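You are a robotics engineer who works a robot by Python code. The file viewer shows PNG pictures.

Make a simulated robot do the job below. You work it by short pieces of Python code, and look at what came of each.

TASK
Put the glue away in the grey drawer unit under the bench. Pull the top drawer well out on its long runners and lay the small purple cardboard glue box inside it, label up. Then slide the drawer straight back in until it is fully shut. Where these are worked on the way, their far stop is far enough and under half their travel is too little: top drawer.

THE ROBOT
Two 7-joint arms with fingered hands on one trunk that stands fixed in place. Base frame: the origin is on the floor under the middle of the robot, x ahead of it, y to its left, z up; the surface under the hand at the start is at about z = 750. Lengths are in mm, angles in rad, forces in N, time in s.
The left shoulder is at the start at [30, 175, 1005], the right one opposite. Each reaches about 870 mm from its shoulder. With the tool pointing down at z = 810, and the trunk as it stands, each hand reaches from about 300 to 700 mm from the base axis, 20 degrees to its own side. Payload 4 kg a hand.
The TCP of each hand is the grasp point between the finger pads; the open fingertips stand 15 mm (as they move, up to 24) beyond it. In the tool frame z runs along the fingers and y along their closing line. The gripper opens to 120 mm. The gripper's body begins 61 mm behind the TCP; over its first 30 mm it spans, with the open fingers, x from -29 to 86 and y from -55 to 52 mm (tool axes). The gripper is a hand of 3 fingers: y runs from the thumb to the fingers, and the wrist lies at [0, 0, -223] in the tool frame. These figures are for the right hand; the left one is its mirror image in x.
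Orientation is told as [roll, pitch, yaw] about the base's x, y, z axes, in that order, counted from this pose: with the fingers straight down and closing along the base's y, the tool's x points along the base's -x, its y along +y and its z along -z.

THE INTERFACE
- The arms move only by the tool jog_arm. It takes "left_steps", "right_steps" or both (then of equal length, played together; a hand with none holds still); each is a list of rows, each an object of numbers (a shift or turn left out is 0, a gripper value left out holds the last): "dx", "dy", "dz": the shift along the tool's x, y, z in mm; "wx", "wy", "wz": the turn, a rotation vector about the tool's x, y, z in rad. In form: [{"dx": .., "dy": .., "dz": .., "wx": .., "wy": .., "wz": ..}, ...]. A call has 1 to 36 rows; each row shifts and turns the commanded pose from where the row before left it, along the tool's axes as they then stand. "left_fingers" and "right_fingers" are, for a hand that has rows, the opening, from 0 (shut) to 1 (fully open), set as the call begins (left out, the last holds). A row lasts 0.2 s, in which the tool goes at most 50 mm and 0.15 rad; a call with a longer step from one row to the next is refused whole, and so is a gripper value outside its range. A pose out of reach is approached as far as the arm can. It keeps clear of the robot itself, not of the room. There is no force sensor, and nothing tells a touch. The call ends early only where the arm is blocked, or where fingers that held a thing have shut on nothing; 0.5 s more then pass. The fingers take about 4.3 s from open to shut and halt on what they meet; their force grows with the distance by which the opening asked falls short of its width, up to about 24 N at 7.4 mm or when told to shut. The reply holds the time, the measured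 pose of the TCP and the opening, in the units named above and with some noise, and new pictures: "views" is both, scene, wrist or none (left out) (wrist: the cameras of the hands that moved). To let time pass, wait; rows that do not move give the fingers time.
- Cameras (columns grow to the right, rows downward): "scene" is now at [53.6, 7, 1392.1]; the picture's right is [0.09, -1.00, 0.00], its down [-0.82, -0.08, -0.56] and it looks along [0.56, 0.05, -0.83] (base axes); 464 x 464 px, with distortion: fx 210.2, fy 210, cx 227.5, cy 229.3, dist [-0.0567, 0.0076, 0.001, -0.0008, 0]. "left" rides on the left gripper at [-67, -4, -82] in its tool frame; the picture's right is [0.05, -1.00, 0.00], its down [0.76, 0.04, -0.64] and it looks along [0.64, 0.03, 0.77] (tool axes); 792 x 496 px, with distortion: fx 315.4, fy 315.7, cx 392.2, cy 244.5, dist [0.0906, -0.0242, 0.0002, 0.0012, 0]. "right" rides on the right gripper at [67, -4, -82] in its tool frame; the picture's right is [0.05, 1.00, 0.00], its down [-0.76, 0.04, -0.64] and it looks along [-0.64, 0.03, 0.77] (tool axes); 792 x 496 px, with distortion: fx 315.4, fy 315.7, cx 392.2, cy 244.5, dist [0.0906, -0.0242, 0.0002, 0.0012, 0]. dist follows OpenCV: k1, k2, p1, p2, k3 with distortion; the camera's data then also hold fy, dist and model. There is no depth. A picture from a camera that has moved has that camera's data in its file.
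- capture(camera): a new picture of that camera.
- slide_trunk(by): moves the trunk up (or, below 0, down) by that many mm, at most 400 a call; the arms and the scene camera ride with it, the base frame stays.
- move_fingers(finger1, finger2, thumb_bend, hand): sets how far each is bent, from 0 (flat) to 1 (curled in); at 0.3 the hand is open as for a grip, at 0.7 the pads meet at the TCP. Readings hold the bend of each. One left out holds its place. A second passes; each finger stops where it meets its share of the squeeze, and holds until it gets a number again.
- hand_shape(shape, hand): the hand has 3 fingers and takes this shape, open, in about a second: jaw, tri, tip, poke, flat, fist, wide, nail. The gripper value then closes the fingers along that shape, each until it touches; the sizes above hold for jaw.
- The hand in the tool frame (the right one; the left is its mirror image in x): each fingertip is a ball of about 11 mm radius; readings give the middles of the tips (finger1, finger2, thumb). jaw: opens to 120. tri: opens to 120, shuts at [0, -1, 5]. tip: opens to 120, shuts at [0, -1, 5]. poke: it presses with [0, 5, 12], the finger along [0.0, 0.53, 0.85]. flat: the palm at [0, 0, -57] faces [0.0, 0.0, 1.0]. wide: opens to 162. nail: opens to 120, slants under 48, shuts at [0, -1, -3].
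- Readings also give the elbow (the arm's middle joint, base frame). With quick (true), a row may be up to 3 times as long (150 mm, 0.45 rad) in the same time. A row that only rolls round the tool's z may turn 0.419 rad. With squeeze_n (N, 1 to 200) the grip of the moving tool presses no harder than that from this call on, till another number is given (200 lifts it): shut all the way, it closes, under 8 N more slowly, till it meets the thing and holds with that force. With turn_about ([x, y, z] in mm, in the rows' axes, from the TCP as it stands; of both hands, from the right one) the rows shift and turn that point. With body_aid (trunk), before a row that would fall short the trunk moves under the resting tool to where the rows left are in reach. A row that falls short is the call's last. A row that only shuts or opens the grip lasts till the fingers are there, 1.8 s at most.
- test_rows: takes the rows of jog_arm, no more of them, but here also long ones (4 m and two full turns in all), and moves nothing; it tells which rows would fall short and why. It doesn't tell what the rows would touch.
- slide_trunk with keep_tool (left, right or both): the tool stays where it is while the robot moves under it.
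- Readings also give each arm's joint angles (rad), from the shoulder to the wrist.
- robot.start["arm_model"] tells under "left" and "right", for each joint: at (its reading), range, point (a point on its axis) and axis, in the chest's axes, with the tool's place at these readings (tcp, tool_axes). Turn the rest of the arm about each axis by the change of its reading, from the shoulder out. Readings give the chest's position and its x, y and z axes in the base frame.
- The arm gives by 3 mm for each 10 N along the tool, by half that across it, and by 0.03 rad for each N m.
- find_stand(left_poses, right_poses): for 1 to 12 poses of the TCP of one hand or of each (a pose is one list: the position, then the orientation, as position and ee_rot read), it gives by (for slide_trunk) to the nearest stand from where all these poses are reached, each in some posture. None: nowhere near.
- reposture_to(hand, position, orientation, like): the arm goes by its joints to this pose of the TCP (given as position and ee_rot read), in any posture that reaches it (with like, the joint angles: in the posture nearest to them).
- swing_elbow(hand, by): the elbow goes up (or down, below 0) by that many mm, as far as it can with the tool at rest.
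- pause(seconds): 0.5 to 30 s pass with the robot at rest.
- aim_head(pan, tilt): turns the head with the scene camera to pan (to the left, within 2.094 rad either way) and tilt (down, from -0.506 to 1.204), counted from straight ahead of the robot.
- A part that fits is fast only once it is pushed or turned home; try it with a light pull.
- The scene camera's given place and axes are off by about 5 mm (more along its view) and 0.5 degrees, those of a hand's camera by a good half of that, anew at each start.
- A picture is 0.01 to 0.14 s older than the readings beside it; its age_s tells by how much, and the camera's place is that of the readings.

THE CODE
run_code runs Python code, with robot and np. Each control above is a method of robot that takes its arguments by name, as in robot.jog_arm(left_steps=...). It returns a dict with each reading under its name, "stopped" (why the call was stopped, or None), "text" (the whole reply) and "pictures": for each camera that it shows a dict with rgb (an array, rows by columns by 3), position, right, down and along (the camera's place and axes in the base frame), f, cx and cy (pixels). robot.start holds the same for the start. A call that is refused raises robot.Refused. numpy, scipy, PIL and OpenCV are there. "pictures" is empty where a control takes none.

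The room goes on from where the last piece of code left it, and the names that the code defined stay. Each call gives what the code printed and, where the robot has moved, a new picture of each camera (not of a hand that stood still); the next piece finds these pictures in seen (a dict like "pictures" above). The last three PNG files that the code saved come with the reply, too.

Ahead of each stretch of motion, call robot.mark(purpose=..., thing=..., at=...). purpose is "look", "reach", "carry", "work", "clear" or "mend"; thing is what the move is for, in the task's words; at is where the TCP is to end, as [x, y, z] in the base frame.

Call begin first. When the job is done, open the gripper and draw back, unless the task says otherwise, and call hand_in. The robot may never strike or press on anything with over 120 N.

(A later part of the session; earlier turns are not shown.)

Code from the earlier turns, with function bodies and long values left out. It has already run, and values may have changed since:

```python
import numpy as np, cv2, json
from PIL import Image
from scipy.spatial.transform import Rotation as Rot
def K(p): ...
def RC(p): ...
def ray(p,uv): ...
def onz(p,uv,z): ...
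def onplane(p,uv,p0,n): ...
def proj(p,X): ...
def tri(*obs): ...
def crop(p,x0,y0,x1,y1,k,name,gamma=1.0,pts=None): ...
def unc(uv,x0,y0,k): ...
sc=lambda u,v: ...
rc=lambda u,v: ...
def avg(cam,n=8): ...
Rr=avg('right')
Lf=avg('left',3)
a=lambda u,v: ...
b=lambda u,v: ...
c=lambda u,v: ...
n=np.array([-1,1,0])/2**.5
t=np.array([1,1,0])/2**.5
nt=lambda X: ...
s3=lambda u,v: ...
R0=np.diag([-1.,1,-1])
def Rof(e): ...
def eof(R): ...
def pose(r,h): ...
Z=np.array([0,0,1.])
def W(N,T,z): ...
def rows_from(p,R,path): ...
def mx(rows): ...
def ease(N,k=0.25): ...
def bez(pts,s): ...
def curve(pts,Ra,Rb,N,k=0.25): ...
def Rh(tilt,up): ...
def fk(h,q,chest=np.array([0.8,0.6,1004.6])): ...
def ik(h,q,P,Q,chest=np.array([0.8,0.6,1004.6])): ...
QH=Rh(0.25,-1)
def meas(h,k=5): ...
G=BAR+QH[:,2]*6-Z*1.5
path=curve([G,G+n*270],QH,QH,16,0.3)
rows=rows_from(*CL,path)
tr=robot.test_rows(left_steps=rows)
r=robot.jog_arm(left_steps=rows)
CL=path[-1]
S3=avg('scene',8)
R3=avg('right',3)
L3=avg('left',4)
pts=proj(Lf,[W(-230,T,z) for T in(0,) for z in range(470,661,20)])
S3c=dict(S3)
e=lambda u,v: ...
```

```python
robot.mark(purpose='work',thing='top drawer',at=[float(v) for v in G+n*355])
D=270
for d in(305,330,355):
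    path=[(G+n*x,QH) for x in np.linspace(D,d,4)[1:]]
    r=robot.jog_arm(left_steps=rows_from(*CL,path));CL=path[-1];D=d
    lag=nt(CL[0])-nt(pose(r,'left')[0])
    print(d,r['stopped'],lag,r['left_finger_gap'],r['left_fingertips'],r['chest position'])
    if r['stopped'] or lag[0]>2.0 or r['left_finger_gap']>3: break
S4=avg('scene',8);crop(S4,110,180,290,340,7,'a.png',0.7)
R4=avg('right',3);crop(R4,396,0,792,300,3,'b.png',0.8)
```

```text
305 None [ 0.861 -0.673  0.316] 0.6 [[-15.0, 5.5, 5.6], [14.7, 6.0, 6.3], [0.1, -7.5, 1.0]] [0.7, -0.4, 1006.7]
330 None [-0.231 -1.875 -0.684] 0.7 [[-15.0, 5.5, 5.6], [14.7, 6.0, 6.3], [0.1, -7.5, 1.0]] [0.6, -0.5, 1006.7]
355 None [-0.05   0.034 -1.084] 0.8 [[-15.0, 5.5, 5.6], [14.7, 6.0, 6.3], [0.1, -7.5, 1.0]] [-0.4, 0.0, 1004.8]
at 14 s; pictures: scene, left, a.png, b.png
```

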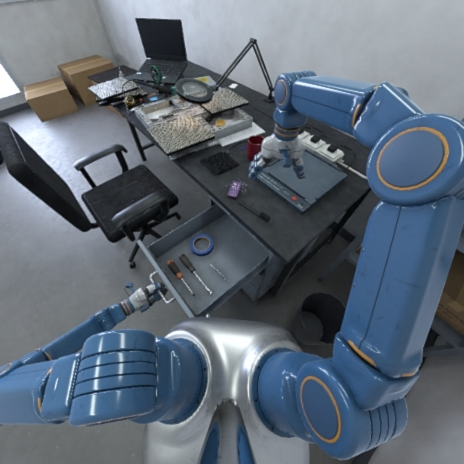

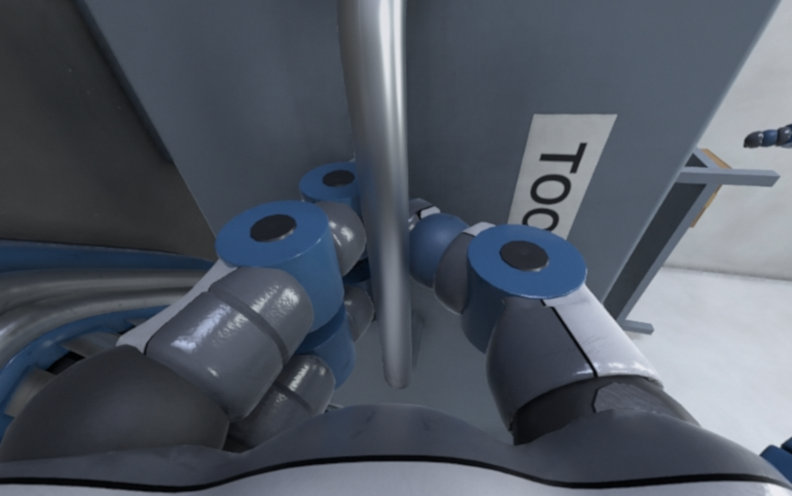

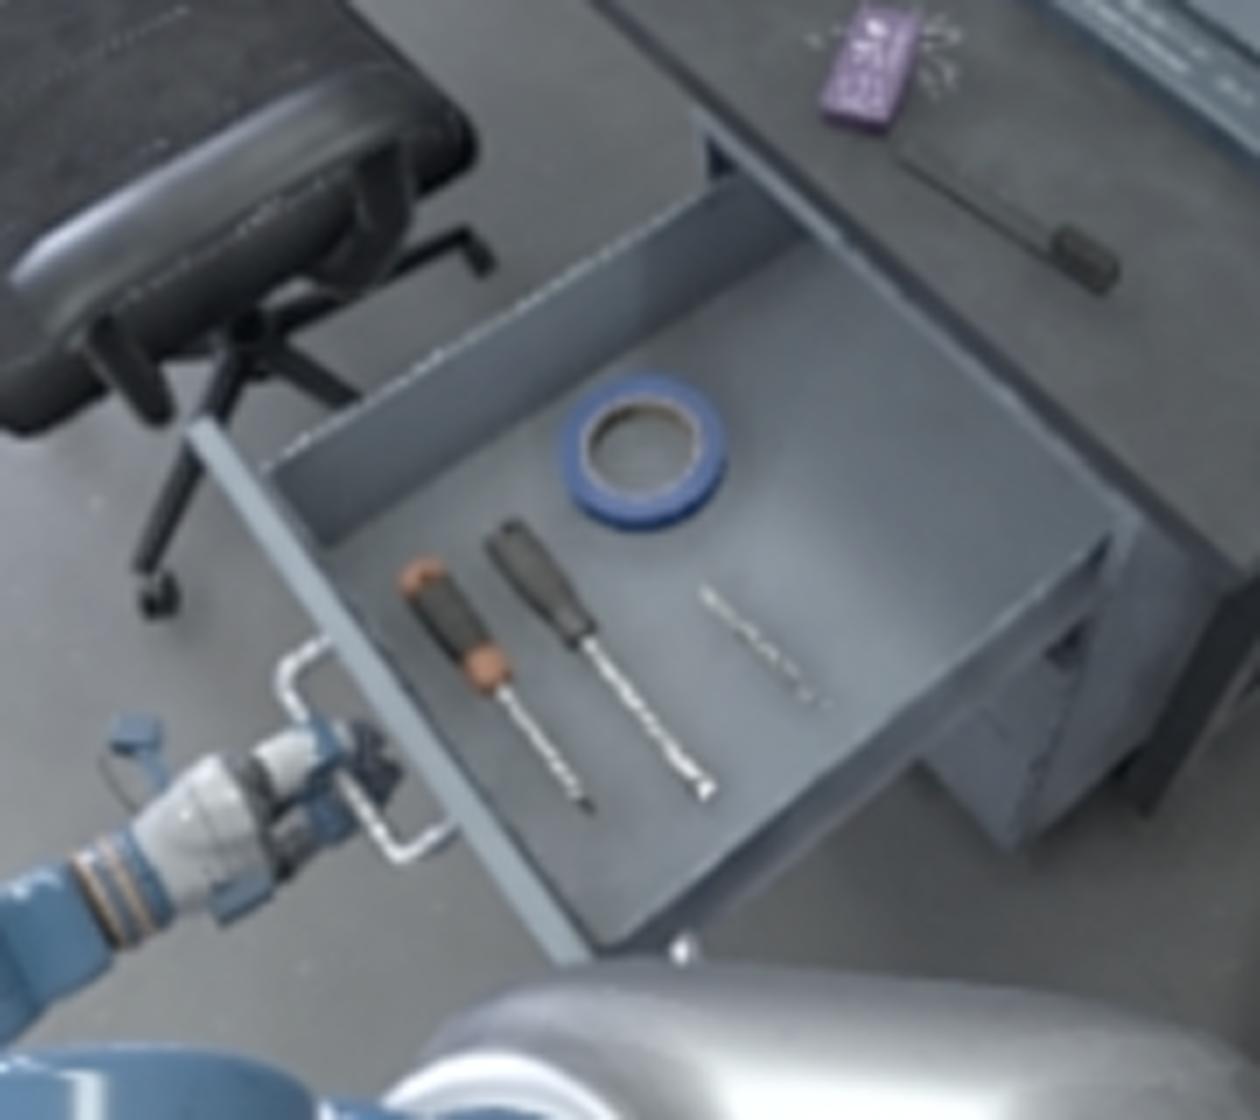

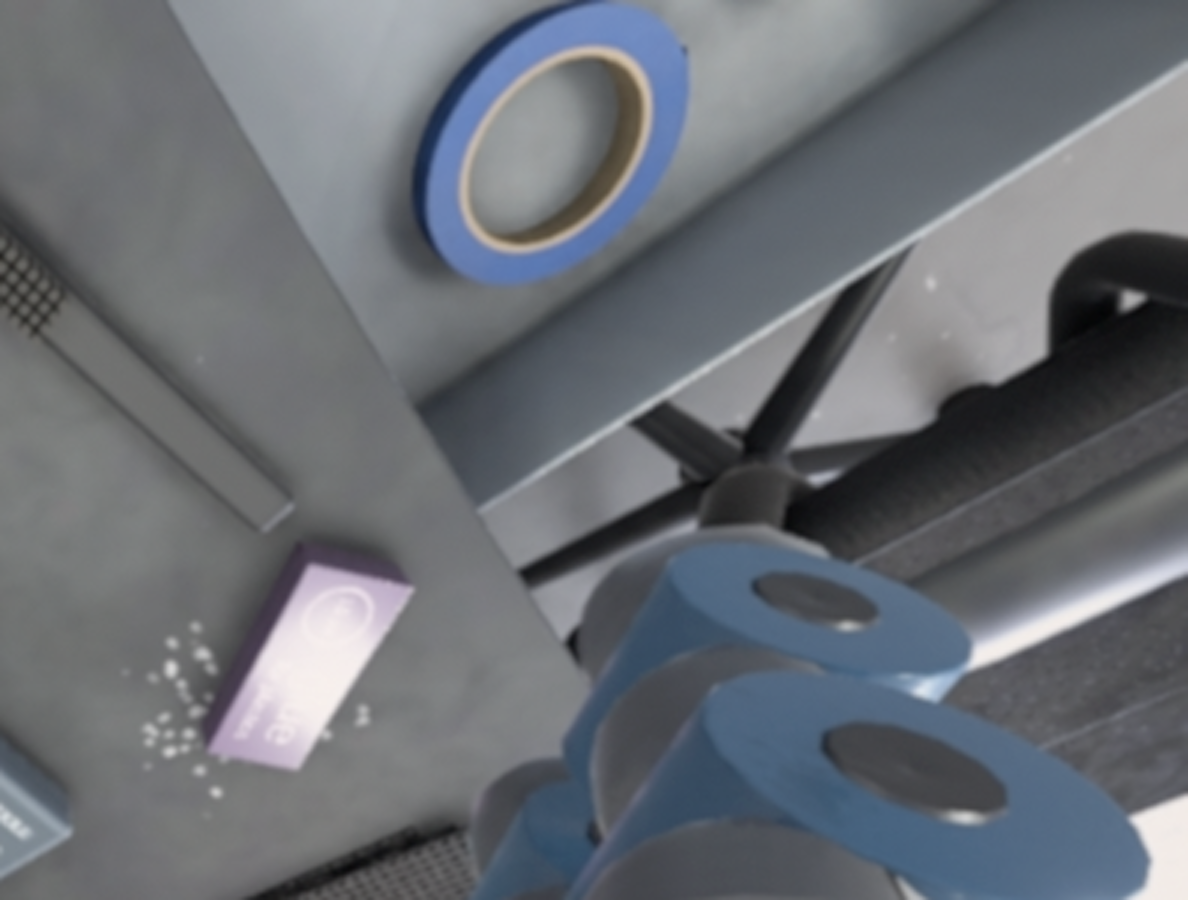

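```python
robot.mark(purpose='work',thing='top drawer',at=[float(v) for v in G+n*423])
for d in(382,403,423):
    path=[(G+n*x,QH) for x in np.linspace(D,d,4)[1:]]
    r=robot.jog_arm(left_steps=rows_from(*CL,path));CL=path[-1];D=d
    lag=nt(CL[0])-nt(pose(r,'left')[0])
    print(d,r['stopped'],lag,r['left_finger_gap'],r['left_fingertips'],r['chest position'])
    if r['stopped'] or lag[0]>1.6 or abs(lag[1])>3 or r['left_finger_gap']>3 or abs(r['left_fingertips'][2][1]+7.5)>1: break
S5=avg('scene',8);crop(S5,100,180,290,350,7,'a.png',0.7)
R5=avg('right',3);crop(R5,396,0,792,300,3,'b.png',0.8)
```

```text
382 None [ 5.595 -0.108  0.316] 0.3 [[-15.0, 5.5, 5.6], [14.7, 6.0, 6.3], [-0.1, -9.1, 1.6]] [1.4, -0.2, 1003.3]
at 15 s; pictures: scene, left, a.png, b.png
```

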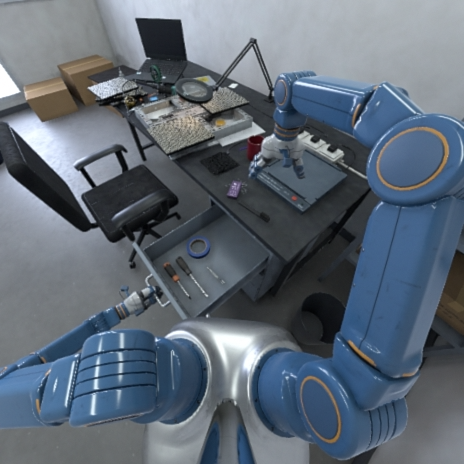

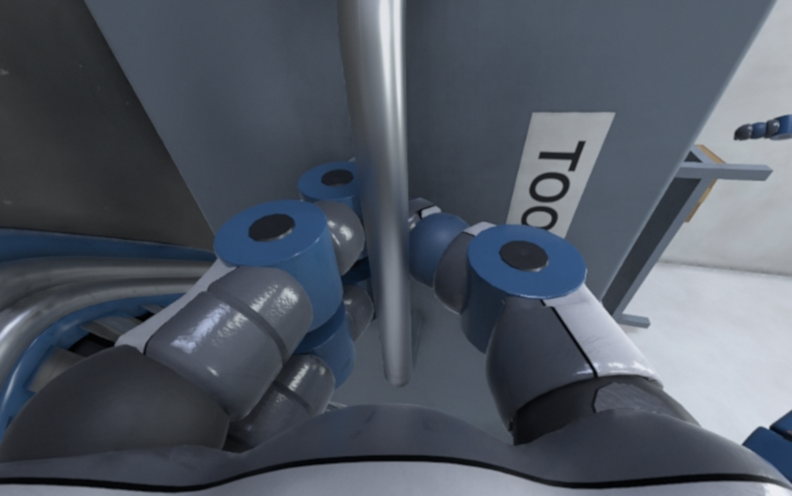

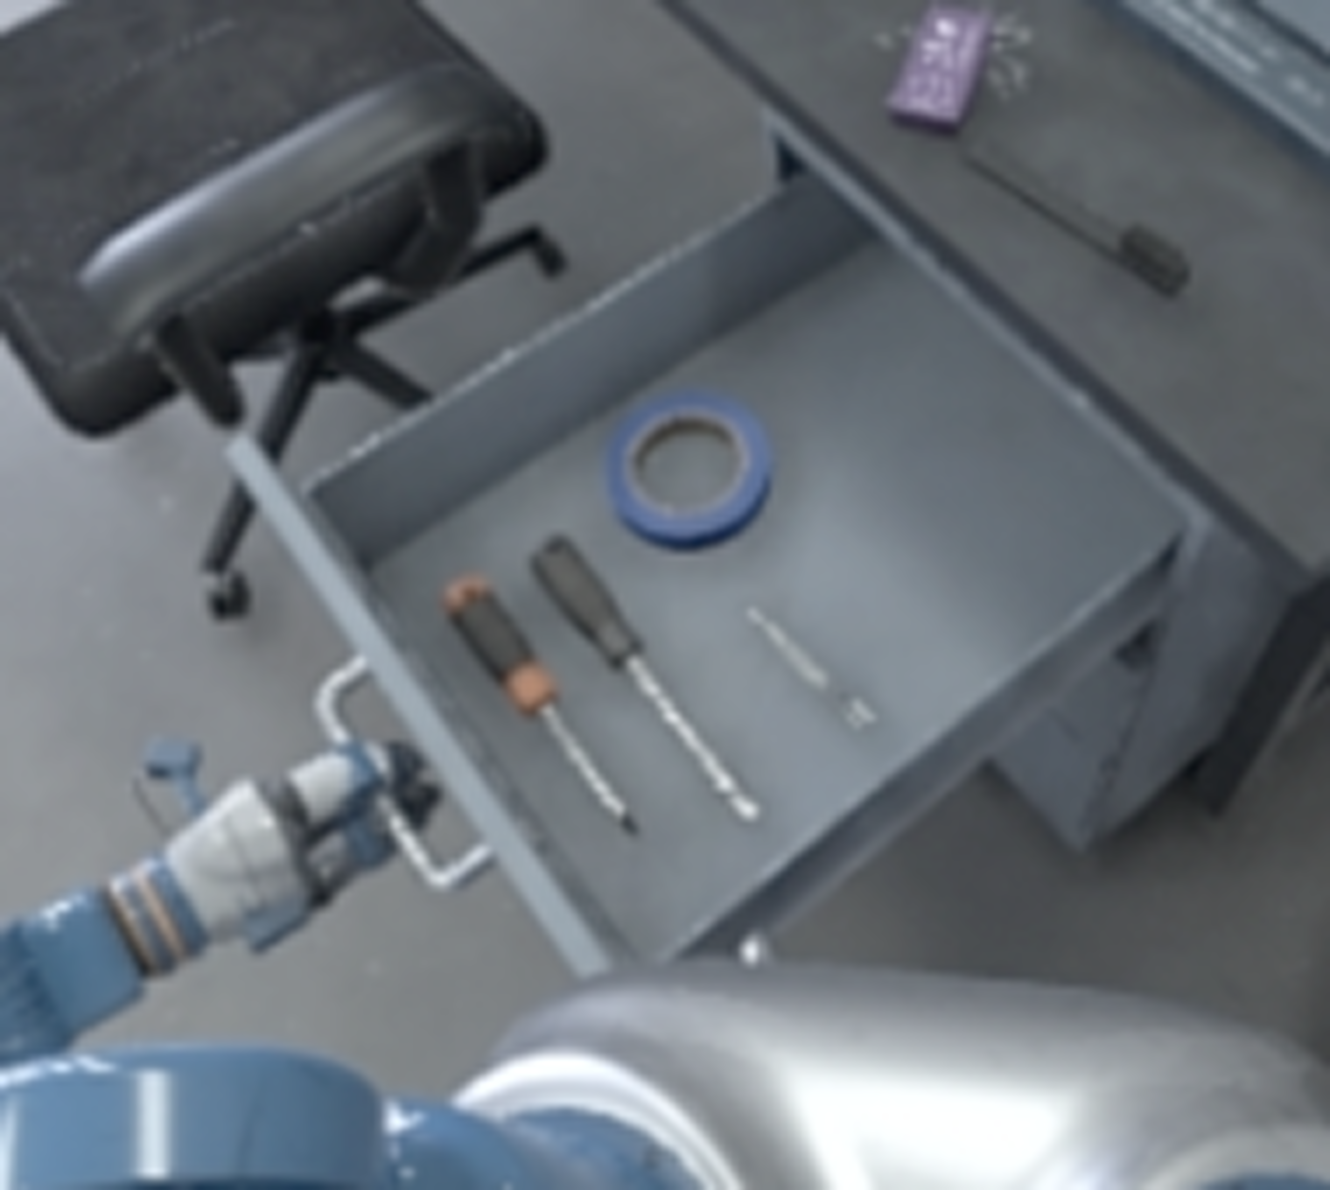

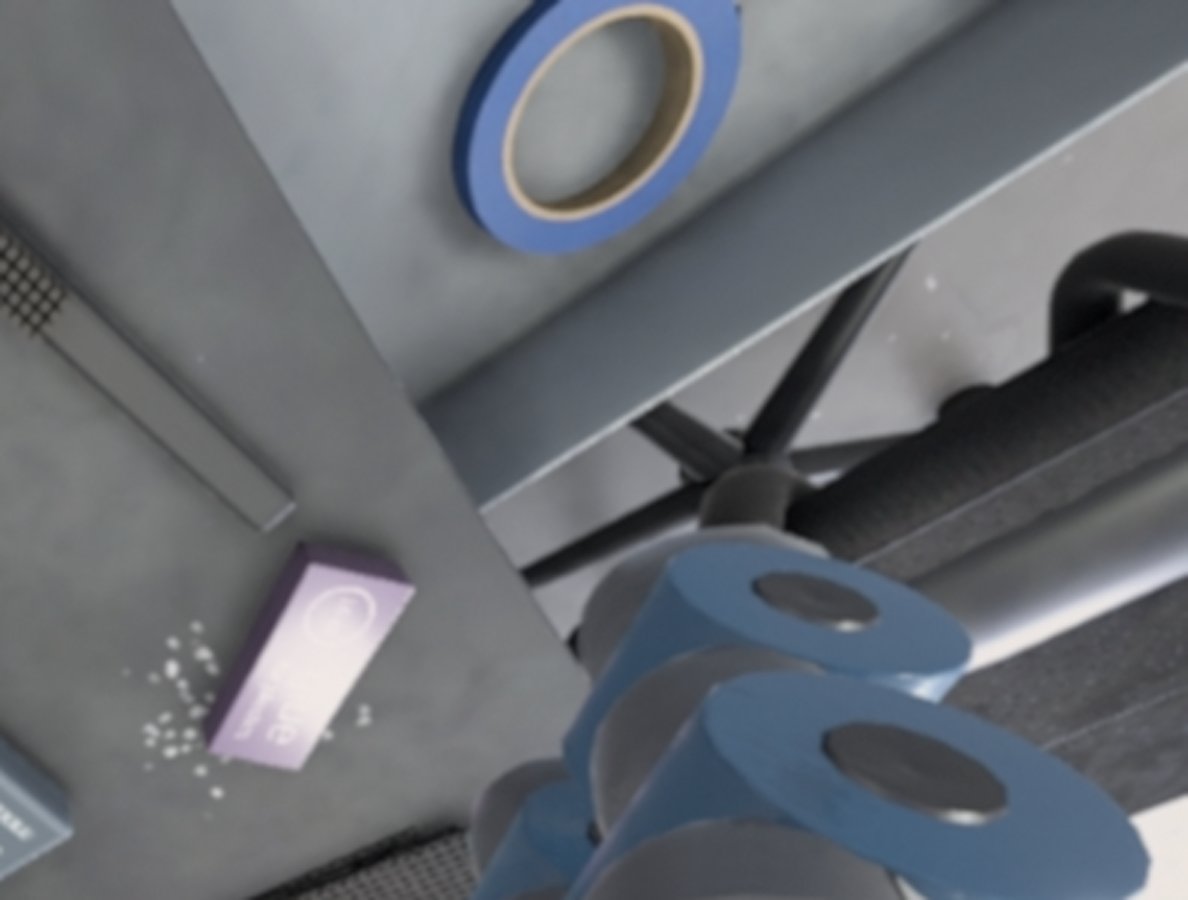

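```python
# height of the tape's top from its known shift
u3=unc((493,199),396,0,3);u4=unc((684,50),396,0,3);u5=unc((738,9),396,0,3)
for z in(495,505,515): print(z,nt(onz(R4,u4,z)-onz(R3,u3,z)),nt(onz(R5,u5,z)-onz(R3,u3,z)))
S5c=dict(S5);S5c['position']=S5['position']-n*10
e5=lambda u,v:unc((u,v),100,180,7)
print('tweezers',[nt(onz(S5c,e5(*q),492)) for q in[(750,608),(865,720)]],'tape',nt(onz(S5c,e5(690,462),510)))
def Rbox(yaw,th,ph): return Rot.from_euler('z',yaw).as_matrix()@Rot.from_euler('x',ph).as_matrix()@Rot.from_euler('y',-th).as_matrix()@R0
pR,RR=pose(r,'right');print(pR,eof(RR))
yaw=np.radians(-11.0);ax_=np.array([np.cos(yaw),np.sin(yaw),0])
BC=np.array([691.2,31.2,761])
for th,ph in[(10,3),(12,4),(14,4),(16,4),(18,4)]:
    Q=Rbox(yaw,np.radians(th),np.radians(ph))
    g=BC-ax_*4+Z*9
    tips=np.array([g+Q@v for v in np.array([[15,31,5],[-15,31,5],[0,-31,3.7]])])
    path=curve([pR,g-Q[:,2]*120,g-Q[:,2]*60],RR,Q,10)+[(g-Q[:,2]*30,Q),(g,Q),(g+Z*30,Q)]
    print(th,ph,Q[:,2],tips[:,2],robot.test_rows(right_steps=rows_from(pR,RR,path))['text'])
```

```text
495 [87.867  0.446  0.   ] [109.615   0.908   0.   ]
505 [86.325  0.438  0.   ] [107.679   0.894   0.   ]
515 [84.784  0.43   0.   ] [105.743   0.881   0.   ]
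tweezers [array([-227.2  ,  416.248,  492.   ]), array([-237.543,  308.067,  492.   ])] tape [-256.422  522.831  510.   ]
[548.8 -95.8 983.1] [-0.001  0.001  0.   ]
10 3 [ 0.18   0.017 -0.983] [764.104 769.306 764.739] right hand would fall short: row 12 (row 12: the arm is stretched; short by 20.0 mm and 0.0 rad; no clear posture reaches the last pose from here; it does with the tool turned by [0.14, -0.209, 0.017] rad about the base axes; with body_aid the robot looks for a place from which the rows are in reach)
right fingertips at the last pose, as now bent (base frame): [[686.0, 104.0, 797.0], [715.0, 98.0, 802.0], [673.0, -38.0, 794.0]]
12 4 [ 0.217  0.027 -0.976] [764.173 770.395 764.227] every row is in reach
right fingertips at the last pose, as now bent (base frame): [[687.0, 104.0, 798.0], [715.0, 98.0, 804.0], [674.0, -38.0, 793.0]]
14 4 [ 0.25   0.02  -0.968] [763.703 770.943 764.256] every row is in reach
right fingertips at the last pose, as now bent (base frame): [[687.0, 104.0, 797.0], [715.0, 98.0, 804.0], [674.0, -38.0, 793.0]]
16 4 [ 0.283  0.013 -0.959] [763.243 771.492 764.29 ] every row is in reach
right fingertips at the last pose, as now bent (base frame): [[687.0, 104.0, 797.0], [715.0, 98.0, 805.0], [674.0, -38.0, 793.0]]
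18 4 [ 0.316  0.006 -0.949] [762.795 772.043 764.327] every row is in reach
right fingertips at the last pose, as now bent (base frame): [[688.0, 104.0, 796.0], [715.0, 98.0, 806.0], [674.0, -38.0, 793.0]]
at 15 s; pictures: scene
```

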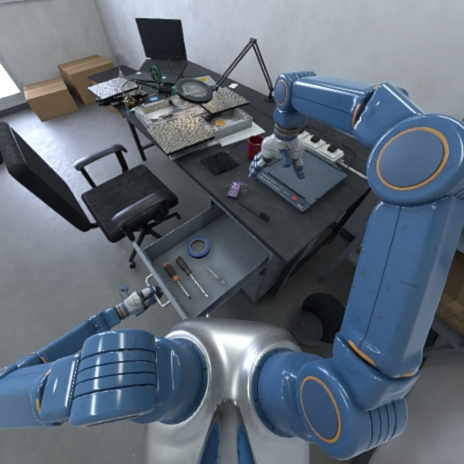

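```python
QB=Rbox(yaw,np.radians(15),np.radians(4));g=BC-ax_*4+Z*9
pR,RR=np.array([548.3,-95.8,983.4]),Rof([0,0,0])
N=10
path=curve([pR,g-QB[:,2]*150,g-QB[:,2]*65],RR,QB,N,0.3)
lp=[(G+n*max(374,382-3*(i+1)),QH) for i in range(N)]
rowsR=rows_from(pR,RR,path);rowsL=rows_from(*CL,lp);print(mx(rowsR))
robot.mark(purpose='reach',thing='purple glue box',at=[float(v) for v in g])
r=robot.jog_arm(right_steps=rowsR,left_steps=rowsL,right_fingers=0.58);CL=lp[-1];CR=path[-1];D=374
print(r['text'],CR[0],eof(CR[1]),nt(CL[0])-nt(pose(r,'left')[0]))
R6=avg('right',4);crop(R6,270,60,530,320,4,'b.png',1)
```

```text
(np.float64(37.07667665614906), np.float64(0.04284719805315347))
time: 17.4
left_position: [294.2, 309.1, 576.5]
left_ee_rot: [-1.321, 0.003, 0.784]
left_finger_gap: 0.6
left_shape: jaw
left_bend: [0.73, 0.73, 0.73]
left_fingertips: [[-15.0, 5.5, 5.6], [14.7, 6.0, 6.3], [0.3, -8.0, 0.9]]
left_joint angles: [1.88, 1.546, 0.716, 1.672, 0.101, 0.757, 0.548]
left_elbow: [-50.2, 474.7, 873.2]
right_position: [671.8, 32.2, 831.2]
right_ee_rot: [0.072, -0.263, -0.211]
right_finger_gap: 69.7
right_shape: jaw
right_bend: [0.47, 0.47, 0.47]
right_fingertips: [[15.0, 45.6, 5.1], [-15.0, 46.3, 4.9], [0.0, -46.8, 3.7]]
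right_joint angles: [-0.332, 1.232, 0.023, 0.806, -0.504, 1.0, -0.826]
right_elbow: [339.3, -101.1, 1115.5]
left joints allow a turn about the tool's z of: [4.189, -3.142]
right joints allow a turn about the tool's z of: [4.189, -2.269]
trunk travel left (down, up): [-67.0, 473.0]
chest position: [1.1, -0.1, 1005.1]
chest axes: [[1.0, 0.0, -0.0006], [0.0, 1.0, -0.0003], [0.0006, 0.0003, 1.0]]
head pan, tilt: [0.094, 0.972] [669.924  30.874 832.632] [ 0.072 -0.261 -0.211] [-0.849 -1.098  0.016]
at 17 s; pictures: scene, right, b.png
```

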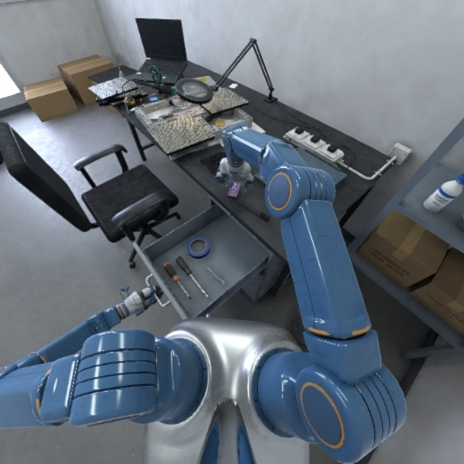

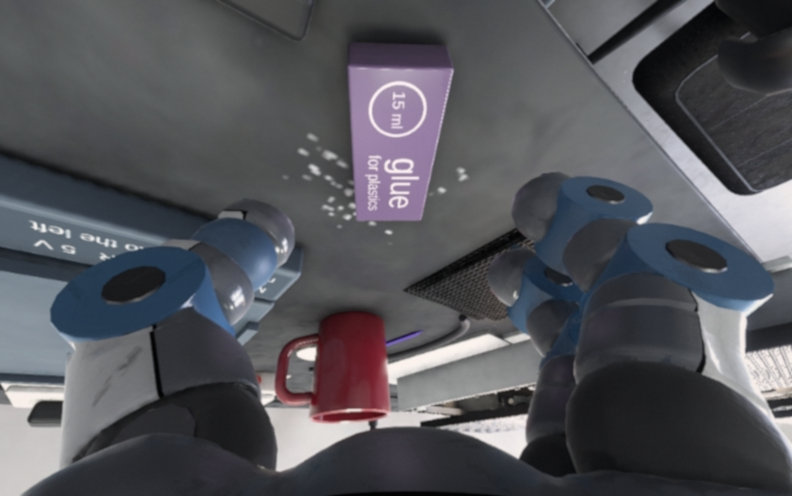

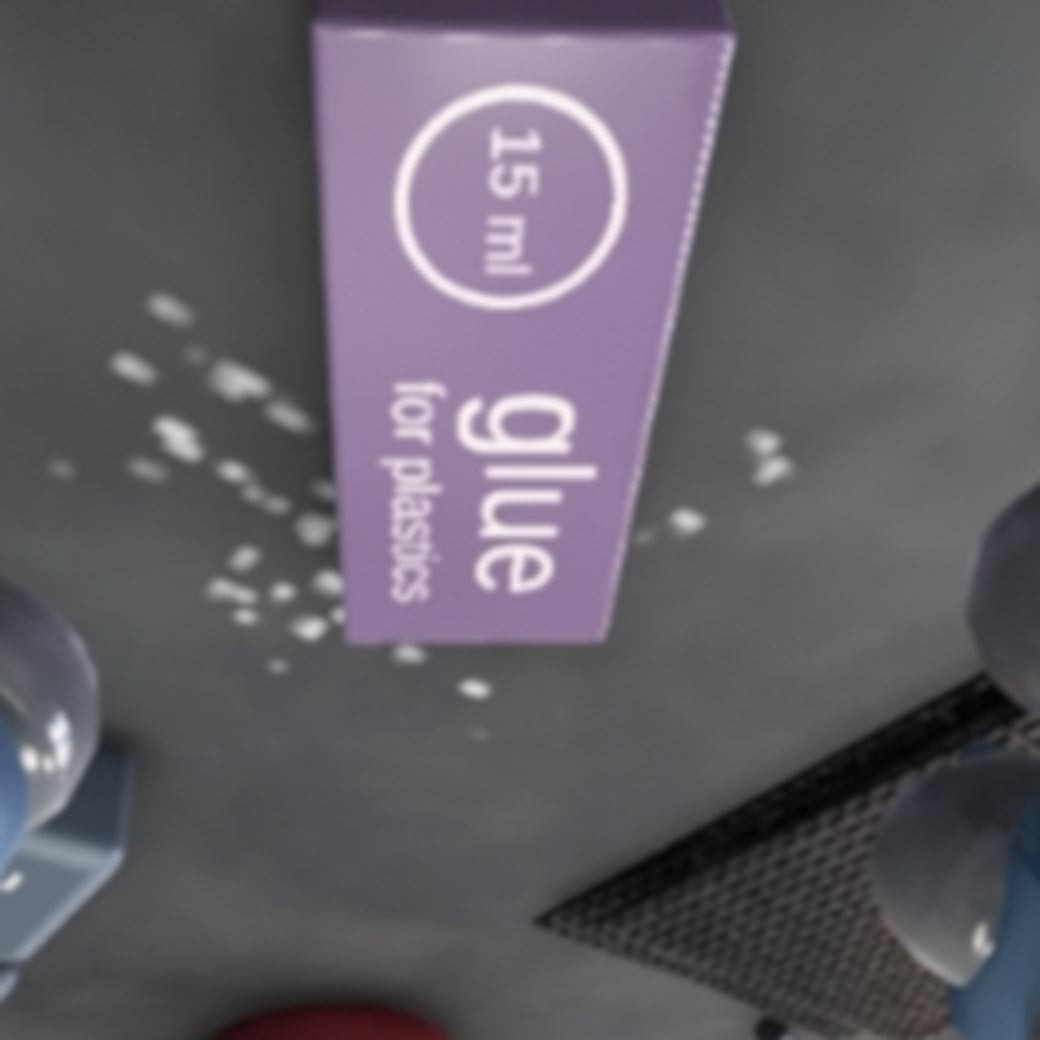

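```python
f=lambda u,v:unc((u,v),270,60,4)
Bs=[]
for q0,q1 in zip([(556,298),(838,364),(524,857),(283,803)],[(312,24),(738,34),(606,643),(346,643)]):
    X,e_=tri((Rr,c(*q0)),(R6,f(*q1)));Bs.append(onz(R6,f(*q1),772));print(X,e_,Bs[-1])
print(np.mean(Bs,0),[np.linalg.norm(Bs[i]-Bs[i-1]) for i in range(4)],np.degrees(np.arctan2(*((Bs[2]+Bs[3]-Bs[0]-Bs[1])[[1,0]]))))
for q0,q1 in [((306,911),(475,689)),((186,582),(178,437)),((188,513),(132,367)),((181,803),(308,628)),((251,470),(168,308))]:
    print('speck',tri((Rr,c(*q0)),(R6,f(*q1))))
print('bottom',onz(R6,(351,42),750),onz(R6,(446,45),750))
```

```text
[646.241  22.433 766.839] [0.3, 0.3] [644.089  23.145 772.   ]
[655.109  62.958 765.347] [0.1, 0.1] [651.574  61.82  772.   ]
[743.452  44.243 768.176] [0.2, 0.2] [738.983  44.259 772.   ]
[734.004   4.495 768.913] [0.4, 0.4] [730.895   5.46  772.   ]
[691.385  33.671 772.   ] [np.float64(88.58884239171125), np.float64(39.39267473113292), np.float64(89.1559533632042), np.float64(39.63278623869538)] -11.437395403805066
speck (array([772.927,  19.541, 751.318]), [0.5, 0.5])
speck (array([705.275, -13.198, 751.367]), [0.1, 0.1])
speck (array([692.859, -15.124, 751.062]), [0.1, 0.1])
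speck (array([749.535,  -5.995, 751.621]), [0.3, 0.3])
speck (array([684.982,  -7.257, 750.829]), [0.1, 0.1])
bottom [646.147  23.555 750.   ] [653.65   61.924 750.   ]
at 17 s; pictures: none, as the robot has not moved
```

```python
Bs=[onz(R6,f(*q1),768) for q1 in[(312,24),(738,34),(606,643),(346,643)]];BC=np.mean(Bs,0);print(BC)
yaw=np.radians(-11.4);ax_=np.array([np.cos(yaw),np.sin(yaw),0])
QB=Rbox(yaw+0.016,np.radians(14),np.radians(4))
print(np.degrees(np.arctan2(-QB[1,0],-QB[0,0])))
g=BC-ax_*6;g[2]=768.5
off=np.array([1.2,0.8,-1.0])
path=curve([CR[0],g-off-QB[:,2]*25,g-off],CR[1],QB,5,0.35)
rows=rows_from(*CR,path)
tr=robot.test_rows(right_steps=rows);print(tr['text'])
if 'every row' in tr['text']:
    robot.mark(purpose='reach',thing='purple glue box',at=[float(v) for v in g])
    r=robot.jog_arm(right_steps=rows,right_fingers=0.5);CR=path[-1]
    p,R=pose(r,'right');print(r['stopped'],p,g,[p+R@np.array(v) for v in r['right_fingertips']])
    if r['stopped'] is None and np.linalg.norm(p-g)<3:
        r=robot.jog_arm(right_steps=[{'dz':0}],right_fingers=0.0,squeeze_n=10)
        p,R=pose(r,'right');print(r['text'],[p+R@np.array(v) for v in r['right_fingertips']])
```

```text
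[694.86   33.426 768.   ]
-11.479669147830181
every row is in reach
right fingertips at the last pose, as now bent (base frame): [[683.0, 83.0, 764.0], [711.0, 77.0, 772.0], [680.0, -12.0, 763.0]]
None [688.5  34.4 771.1] [688.978  34.612 768.5  ] [array([683.297,  77.17 , 765.36 ]), array([711.276,  69.989, 773.203]), array([681.216,  -6.308, 764.747])]
time: 20.5
left_position: [294.4, 308.8, 576.3]
left_ee_rot: [-1.323, 0.003, 0.784]
left_finger_gap: 1.1
left_shape: jaw
left_bend: [0.73, 0.73, 0.74]
left_fingertips: [[-15.0, 5.5, 5.6], [14.7, 6.0, 6.3], [0.3, -8.0, 0.9]]
left_joint angles: [1.878, 1.548, 0.716, 1.67, 0.101, 0.759, 0.546]
left_elbow: [-47.4, 475.0, 875.0]
right_position: [687.9, 33.7, 770.5]
right_ee_rot: [0.074, -0.247, -0.205]
right_finger_gap: 35.7
right_shape: jaw
right_bend: [0.59, 0.59, 0.57]
right_fingertips: [[15.4, 26.3, 4.9], [-15.5, 27.4, 4.6], [0.4, -29.3, 3.2]]
right_joint angles: [-0.288, 1.442, 0.037, 0.557, -0.49, 1.031, -0.899]
right_elbow: [353.9, -85.7, 1043.7]
right joints allow a turn about the tool's z of: [4.014, -2.094]
trunk travel left (down, up): [-67.0, 473.0]
chest position: [1.1, -0.1, 1005.2]
chest axes: [[1.0, 0.0, -0.0006], [0.0, 1.0, -0.0004], [0.0006, 0.0004, 1.0]]
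head pan, tilt: [0.094, 0.972] [array([679.397,  62.627, 763.882]), array([708.86 ,  57.599, 771.806]), array([682.903,   5.136, 765.207])]
at 21 s; pictures: scene, right
```

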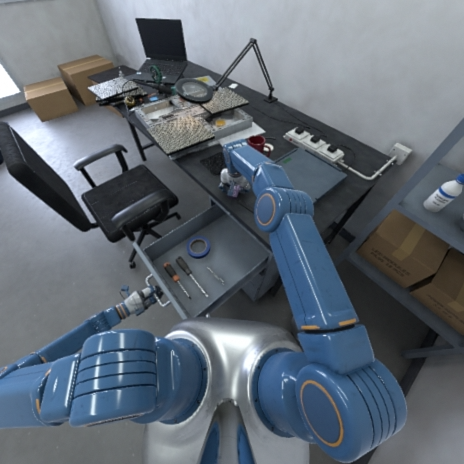

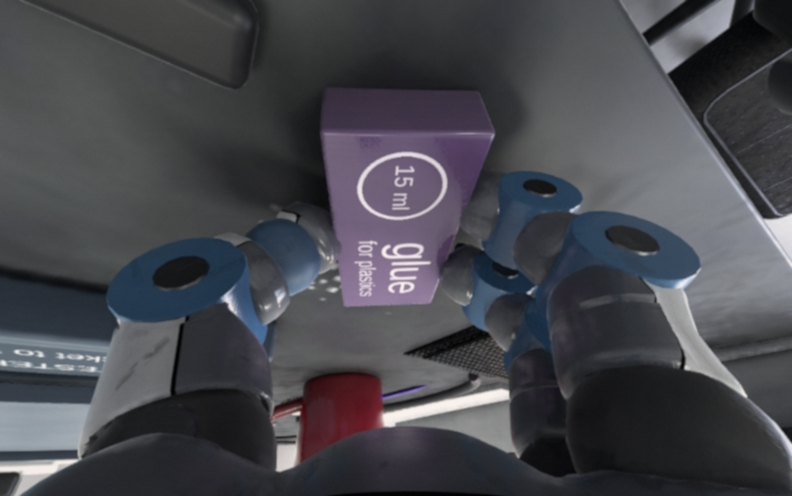

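```python
R7=avg('right',4);rGrip=r;pG,RG=pose(r,'right')
for q1,q2 in zip([(312,24),(738,34),(606,643),(346,643)],[(320,130),(495,133),(432,304),(343,306)]):
    print(tri((R6,f(*q1)),(R7,q2)),onz(R7,q2,768))
print(onz(R7,(326,87),750),onz(R7,(479,92),750))
PL=W(-305,400,512)
robot.mark(purpose='carry',thing='purple glue box',at=[float(v) for v in PL])
path=[(CR[0]+Z*z-ax_*x,QB) for z,x in[(7,0),(20,3),(32,10)]]
r=robot.jog_arm(right_steps=rows_from(*CR,path));CR=path[-1]
print(r['stopped'],pose(r,'right')[0],CR[0],r['right_finger_gap'],r['right_fingertips'])
R8=avg('right',3)
Image.fromarray(np.hstack([R7['rgb'][50:350,250:560],R8['rgb'][50:350,250:560]])).resize((1550,750),Image.BICUBIC).save('a.png')
```

```text
(array([646.322,  23.207, 768.477]), [0.8, 0.8]) [647.207  23.635 768.   ]
(array([649.687,  61.356, 775.331]), [0.1, 0.1]) [655.313  63.927 768.   ]
(array([737.773,  45.009, 772.923]), [0.8, 0.8]) [748.681  46.079 768.   ]
(array([731.221,   6.043, 771.955]), [0.6, 0.6]) [739.814   4.298 768.   ]
[647.294  24.005 750.   ] [655.466  63.863 750.   ]
None [677.6  37.1 800.8] [677.975  35.788 801.5  ] 33.5 [[15.5, 28.1, 4.5], [-15.8, 24.1, 4.1], [0.0, -29.1, 2.9]]
at 22 s; pictures: scene, right, a.png
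```

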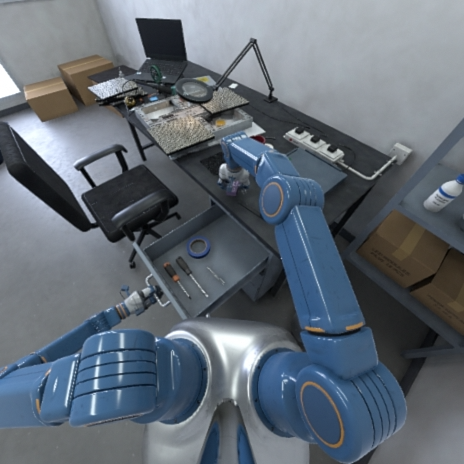

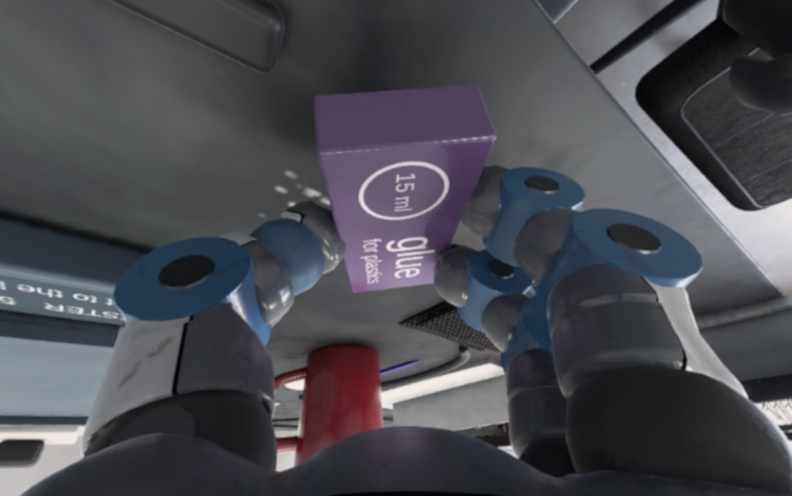

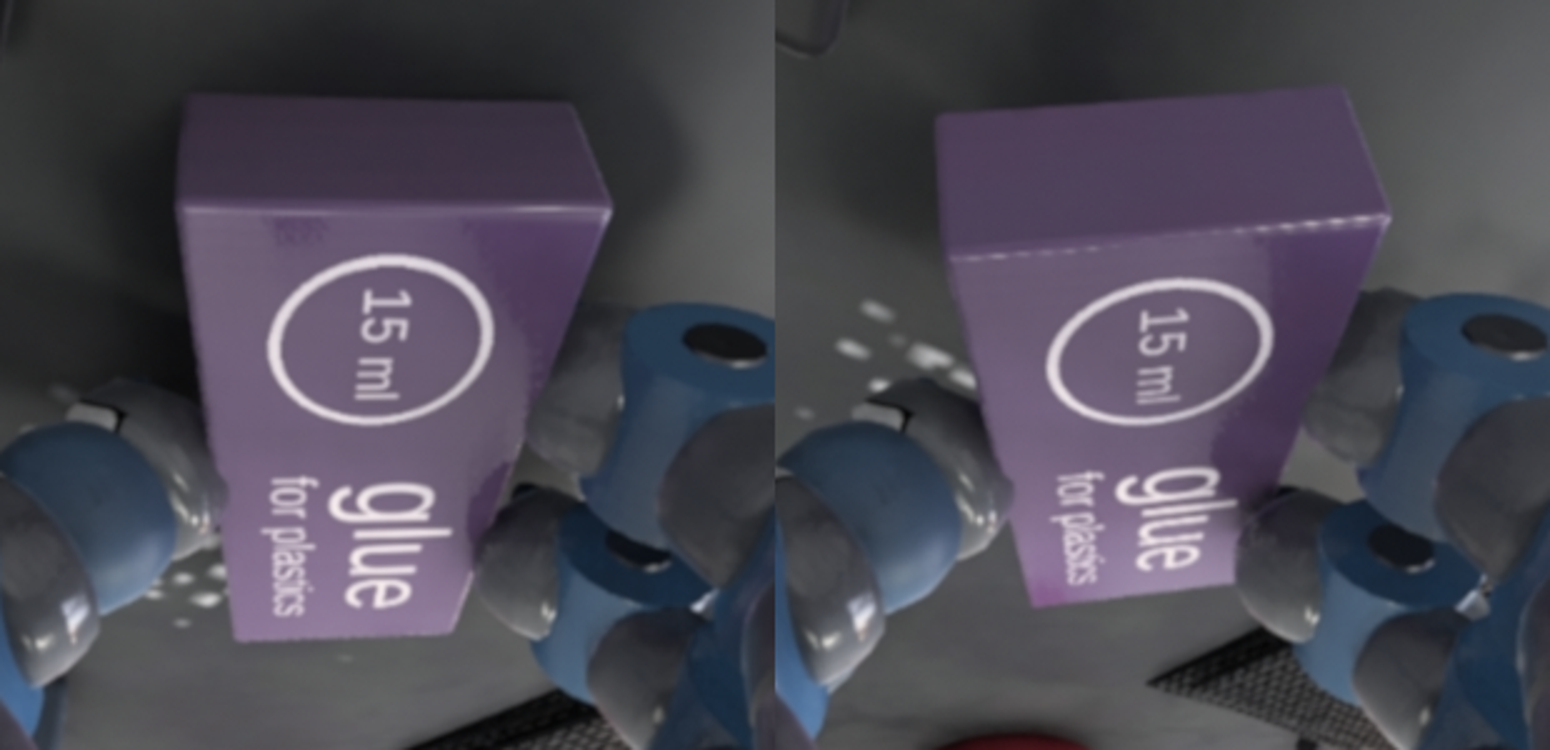

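```python
from scipy.optimize import least_squares
def boxfit(p,uvs,dims=(92,41,18),x0=None):
    L,Wd,Hh=dims
    M=np.array([[-L/2,-Wd/2,0],[-L/2,Wd/2,0],[L/2,Wd/2,0],[L/2,-Wd/2,0],[-L/2,-Wd/2,-Hh],[-L/2,Wd/2,-Hh]])
    idx=[i for i,u in enumerate(uvs) if u is not None];U=np.array([uvs[i] for i in idx])
    fn=lambda x:(proj(p,Rot.from_euler('xyz',x[3:]).apply(M[idx])+x[:3])-U).ravel()
    so=least_squares(fn,x0);return so.x,np.abs(so.fun).max()
h1=lambda u,v:unc((u,v),250,50,2.5);h2=lambda u,v:unc((u-775,v),250,50,2.5)
for P_,uv,rr in[(R7,[h1(178,206),h1(612,209),h1(455,633),h1(236,641),h1(189,94),h1(573,103)],rGrip),(R8,[h2(946,260),h2(1391,217),None,h2(1034,607),h2(937,115),h2(1346,86)],r)]:
    p,R=pose(rr,'right')
    x,e_=boxfit(P_,uv,x0=np.r_[p,0,0,yaw]);Rb=Rot.from_euler('xyz',x[3:]).as_matrix()
    print(x[:3],np.degrees(x[3:]),e_,[Rb.T@(p+R@np.array(v)-x[:3]) for v in rr['right_fingertips']])
R9=avg('right',3)
Image.fromarray(np.hstack([R8['rgb'][50:350,250:560],R9['rgb'][50:350,250:560]])).resize((1550,750),Image.BICUBIC).save('a.png')
```

```text
[696.375  34.851 768.554] [ -0.557  -0.441 -11.377] 1.0337608665959124 [array([-22.159,  23.924,  -4.27 ]), array([ 7.777, 24.731,  3.432]), array([ -7.371, -31.755,  -3.599])]
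[684.092  39.364 797.194] [-4.819  7.826 -8.582] 1.1362372490114012 [array([-18.431,  26.235,  -2.854]), array([10.314, 19.584,  8.342]), array([ -6.214, -31.743,  -4.836])]
at 22 s; pictures: a.png
```

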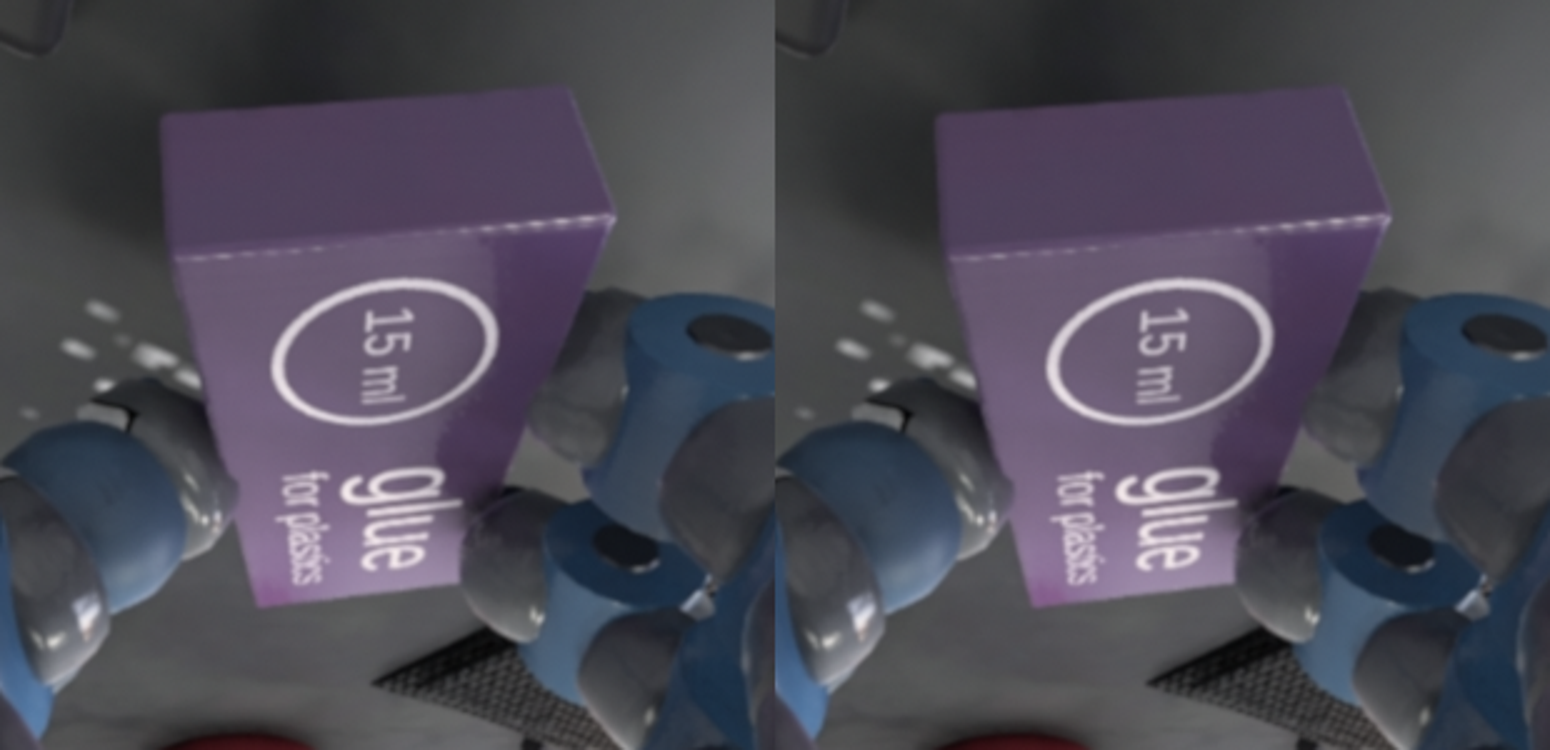

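```python
r=robot.pause(seconds=1.5)
print(pose(r,'right')[0],r['right_finger_gap'],r['right_fingertips'])
R10=avg('right',4)
def flow(A,B,pts):
    ga=cv2.cvtColor(A['rgb'],cv2.COLOR_RGB2GRAY);gb=cv2.cvtColor(B['rgb'],cv2.COLOR_RGB2GRAY)
    p0=np.array(pts,np.float32)[:,None];p1,st,_=cv2.calcOpticalFlowPyrLK(ga,gb,p0,None,winSize=(21,21))
    return (p1-p0)[:,0]
TP=[(405,180),(403,208),(405,245),(406,272),(370,250),(372,275)]
print(flow(R9,R10,TP))
Image.fromarray(np.hstack([R9['rgb'][50:350,250:560],R10['rgb'][50:350,250:560]])).resize((1550,750),Image.BICUBIC).save('a.png')
```

```text
[677.7  37.1 800.9] 34.1 [[14.8, 28.4, 5.2], [-15.8, 24.1, 4.1], [0.0, -29.1, 2.9]]
[[ 2.233  5.639]
 [ 1.497  3.208]
 [ 0.429  0.413]
 [-0.607 -1.546]
 [ 0.54   0.295]
 [-0.241 -2.021]]
at 24 s; pictures: scene, a.png
```

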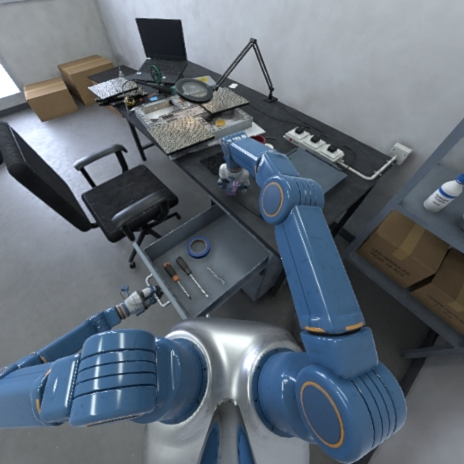

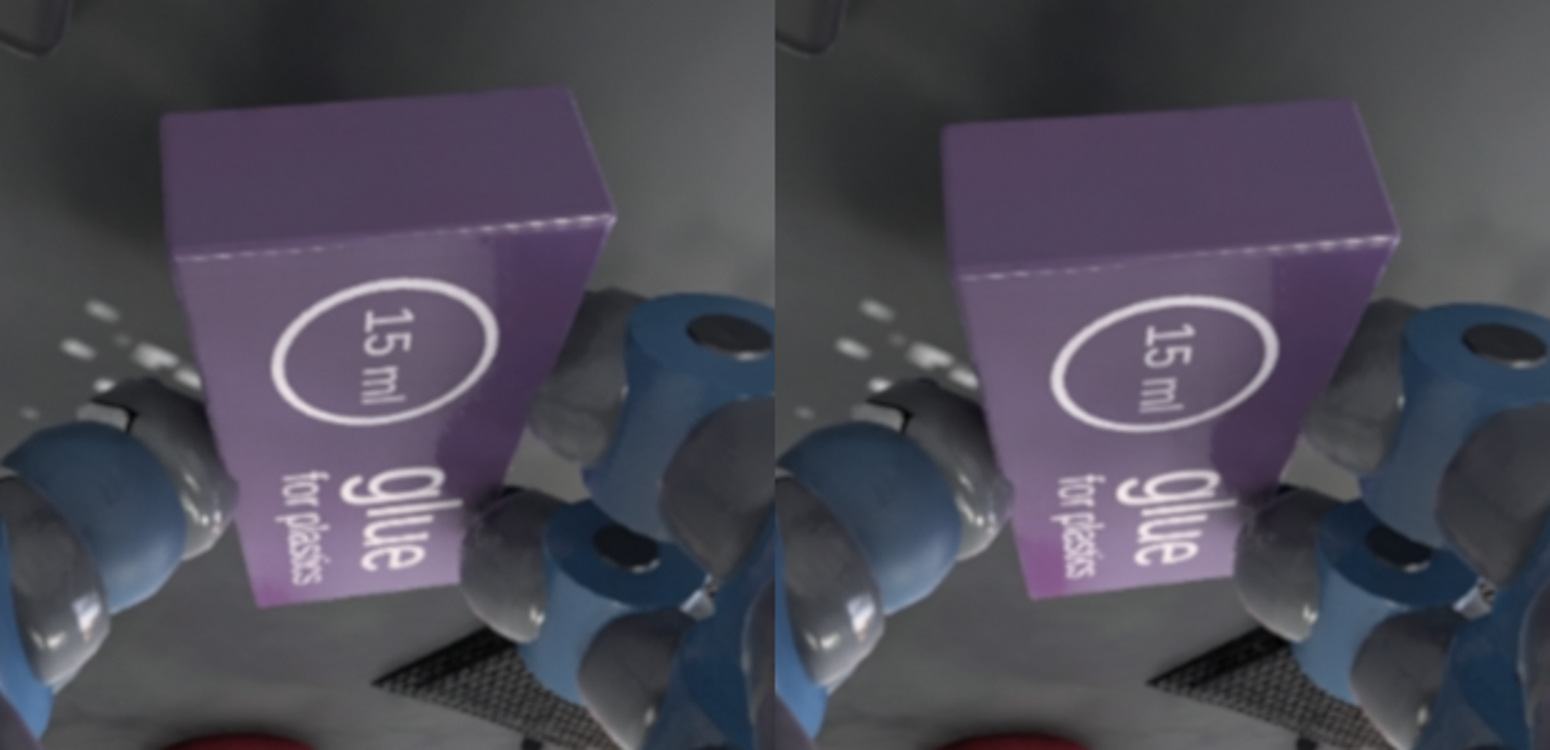

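```python
print('brush end',onz(Rr,c(515,143),757),onz(Rr,c(430,218),757),onz(R8,(275,68),757),onz(R8,(287,15),757))
p,R=pose(r,'right')
x,e_=boxfit(R10,[h2(952,278),h2(1399,237),None,h2(1031,598),h2(942,126),h2(1354,99)],x0=np.r_[p,0,0,yaw]);print(x[:3],np.degrees(x[3:]),e_)
Rb=Rot.from_euler('xyz',x[3:]).as_matrix();print([Rb.T@(p+R@np.array(v)-x[:3]) for v in r['right_fingertips']])
SD=np.array([660,38,773.])
cs=[x[:3]+SD-p+Rb@np.array([i*46,j*20.5,-18]) for i in(-1,1) for j in(-1,1)];print(cs,[nt(q)[0] for q in cs])
for th,ph in[(5,2),(6,2),(7,2),(8,2),(9,2)]:
    Q=Rbox(np.radians(-10),np.radians(th),np.radians(ph));g2=np.array([658,38,767.5])
    print(th,ph,robot.test_rows(right_steps=rows_from(*CR,[(SD,QB),(g2,Q),(g2+Z*20,Q)]))['text'][:100])
```

```text
brush end [629.121  14.822 757.   ] [640.21    6.565 757.   ] [639.278   7.836 757.   ] [626.759  17.153 757.   ]
[684.786  39.284 797.171] [-4.912 10.04  -9.305] 0.7464217932820816
[array([-18.225,  26.389,  -3.88 ]), array([ 9.185, 19.661,  8.748]), array([ -6.339, -31.817,  -5.047])]
[array([616.051,  26.287, 761.359]), array([622.052,  66.697, 757.903]), array([705.45 ,  11.639, 745.32 ]), array([711.451,  52.05 , 741.864])] [np.float64(-417.02641776564514), np.float64(-392.6948585958561), np.float64(-490.5984466390409), np.float64(-466.26688746925186)]
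5 2 every row is in reach
right fingertips at the last pose, as now bent (base frame): [[648.0, 69.0, 78
6 2 every row is in reach
right fingertips at the last pose, as now bent (base frame): [[648.0, 69.0, 78
7 2 every row is in reach
right fingertips at the last pose, as now bent (base frame): [[649.0, 69.0, 78
8 2 every row is in reach
right fingertips at the last pose, as now bent (base frame): [[649.0, 69.0, 78
9 2 every row is in reach
right fingertips at the last pose, as now bent (base frame): [[649.0, 69.0, 78
at 24 s; pictures: scene
```

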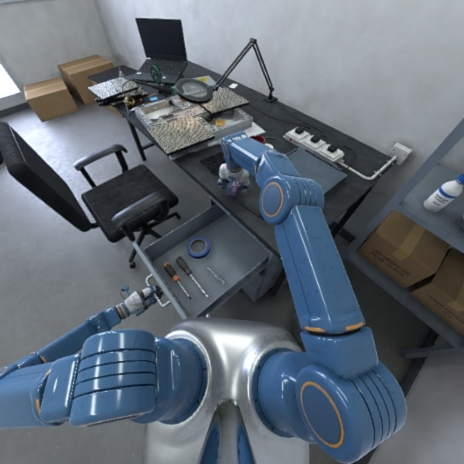

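```python
SD=np.array([663.5,41,773.5])
Q2=Rbox(np.radians(-10),np.radians(6),np.radians(2));g2=np.array([664,41,767.8])
path=curve([CR[0],SD+Z*15,SD],QB,QB,4,0.35)
tr=robot.test_rows(right_steps=rows_from(*CR,path+[(g2,Q2),(g2+Z*20,Q2)]));print(tr['text'])
if 'every row' in tr['text']:
    robot.mark(purpose='mend',thing='purple glue box',at=[float(v) for v in g2])
    r=robot.jog_arm(right_steps=rows_from(*CR,path));CR=path[-1]
    print(r['stopped'],pose(r,'right')[0],r['right_finger_gap'])
    if r['stopped'] is None:
        path=[CR,CR]+curve([SD,g2],QB,Q2,3,0.35)
        r=robot.jog_arm(right_steps=rows_from(*CR,path),right_fingers=0.45);CR=path[-1]
        p,R=pose(r,'right');print(r['stopped'],p,r['right_ee_rot'],eof(Q2),r['right_finger_gap'],[p+R@np.array(v) for v in r['right_fingertips']])
R11=avg('right',4);crop(R11,250,50,560,350,3,'a.png',0.8)
```

```text
every row is in reach
right fingertips at the last pose, as now bent (base frame): [[654.0, 72.0, 782.0], [683.0, 64.0, 787.0], [659.0, 13.0, 784.0]]
None [662.   41.7 775.8] 34.4
None [663.9  41.9 768.5] [0.033, -0.106, -0.174] [ 0.035 -0.105 -0.178] 53.5 [array([656.632,  81.792, 763.638]), array([686.077,  77.147, 766.122]), array([657.596,   4.675, 763.448])]
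at 27 s; pictures: scene, right, a.png
```

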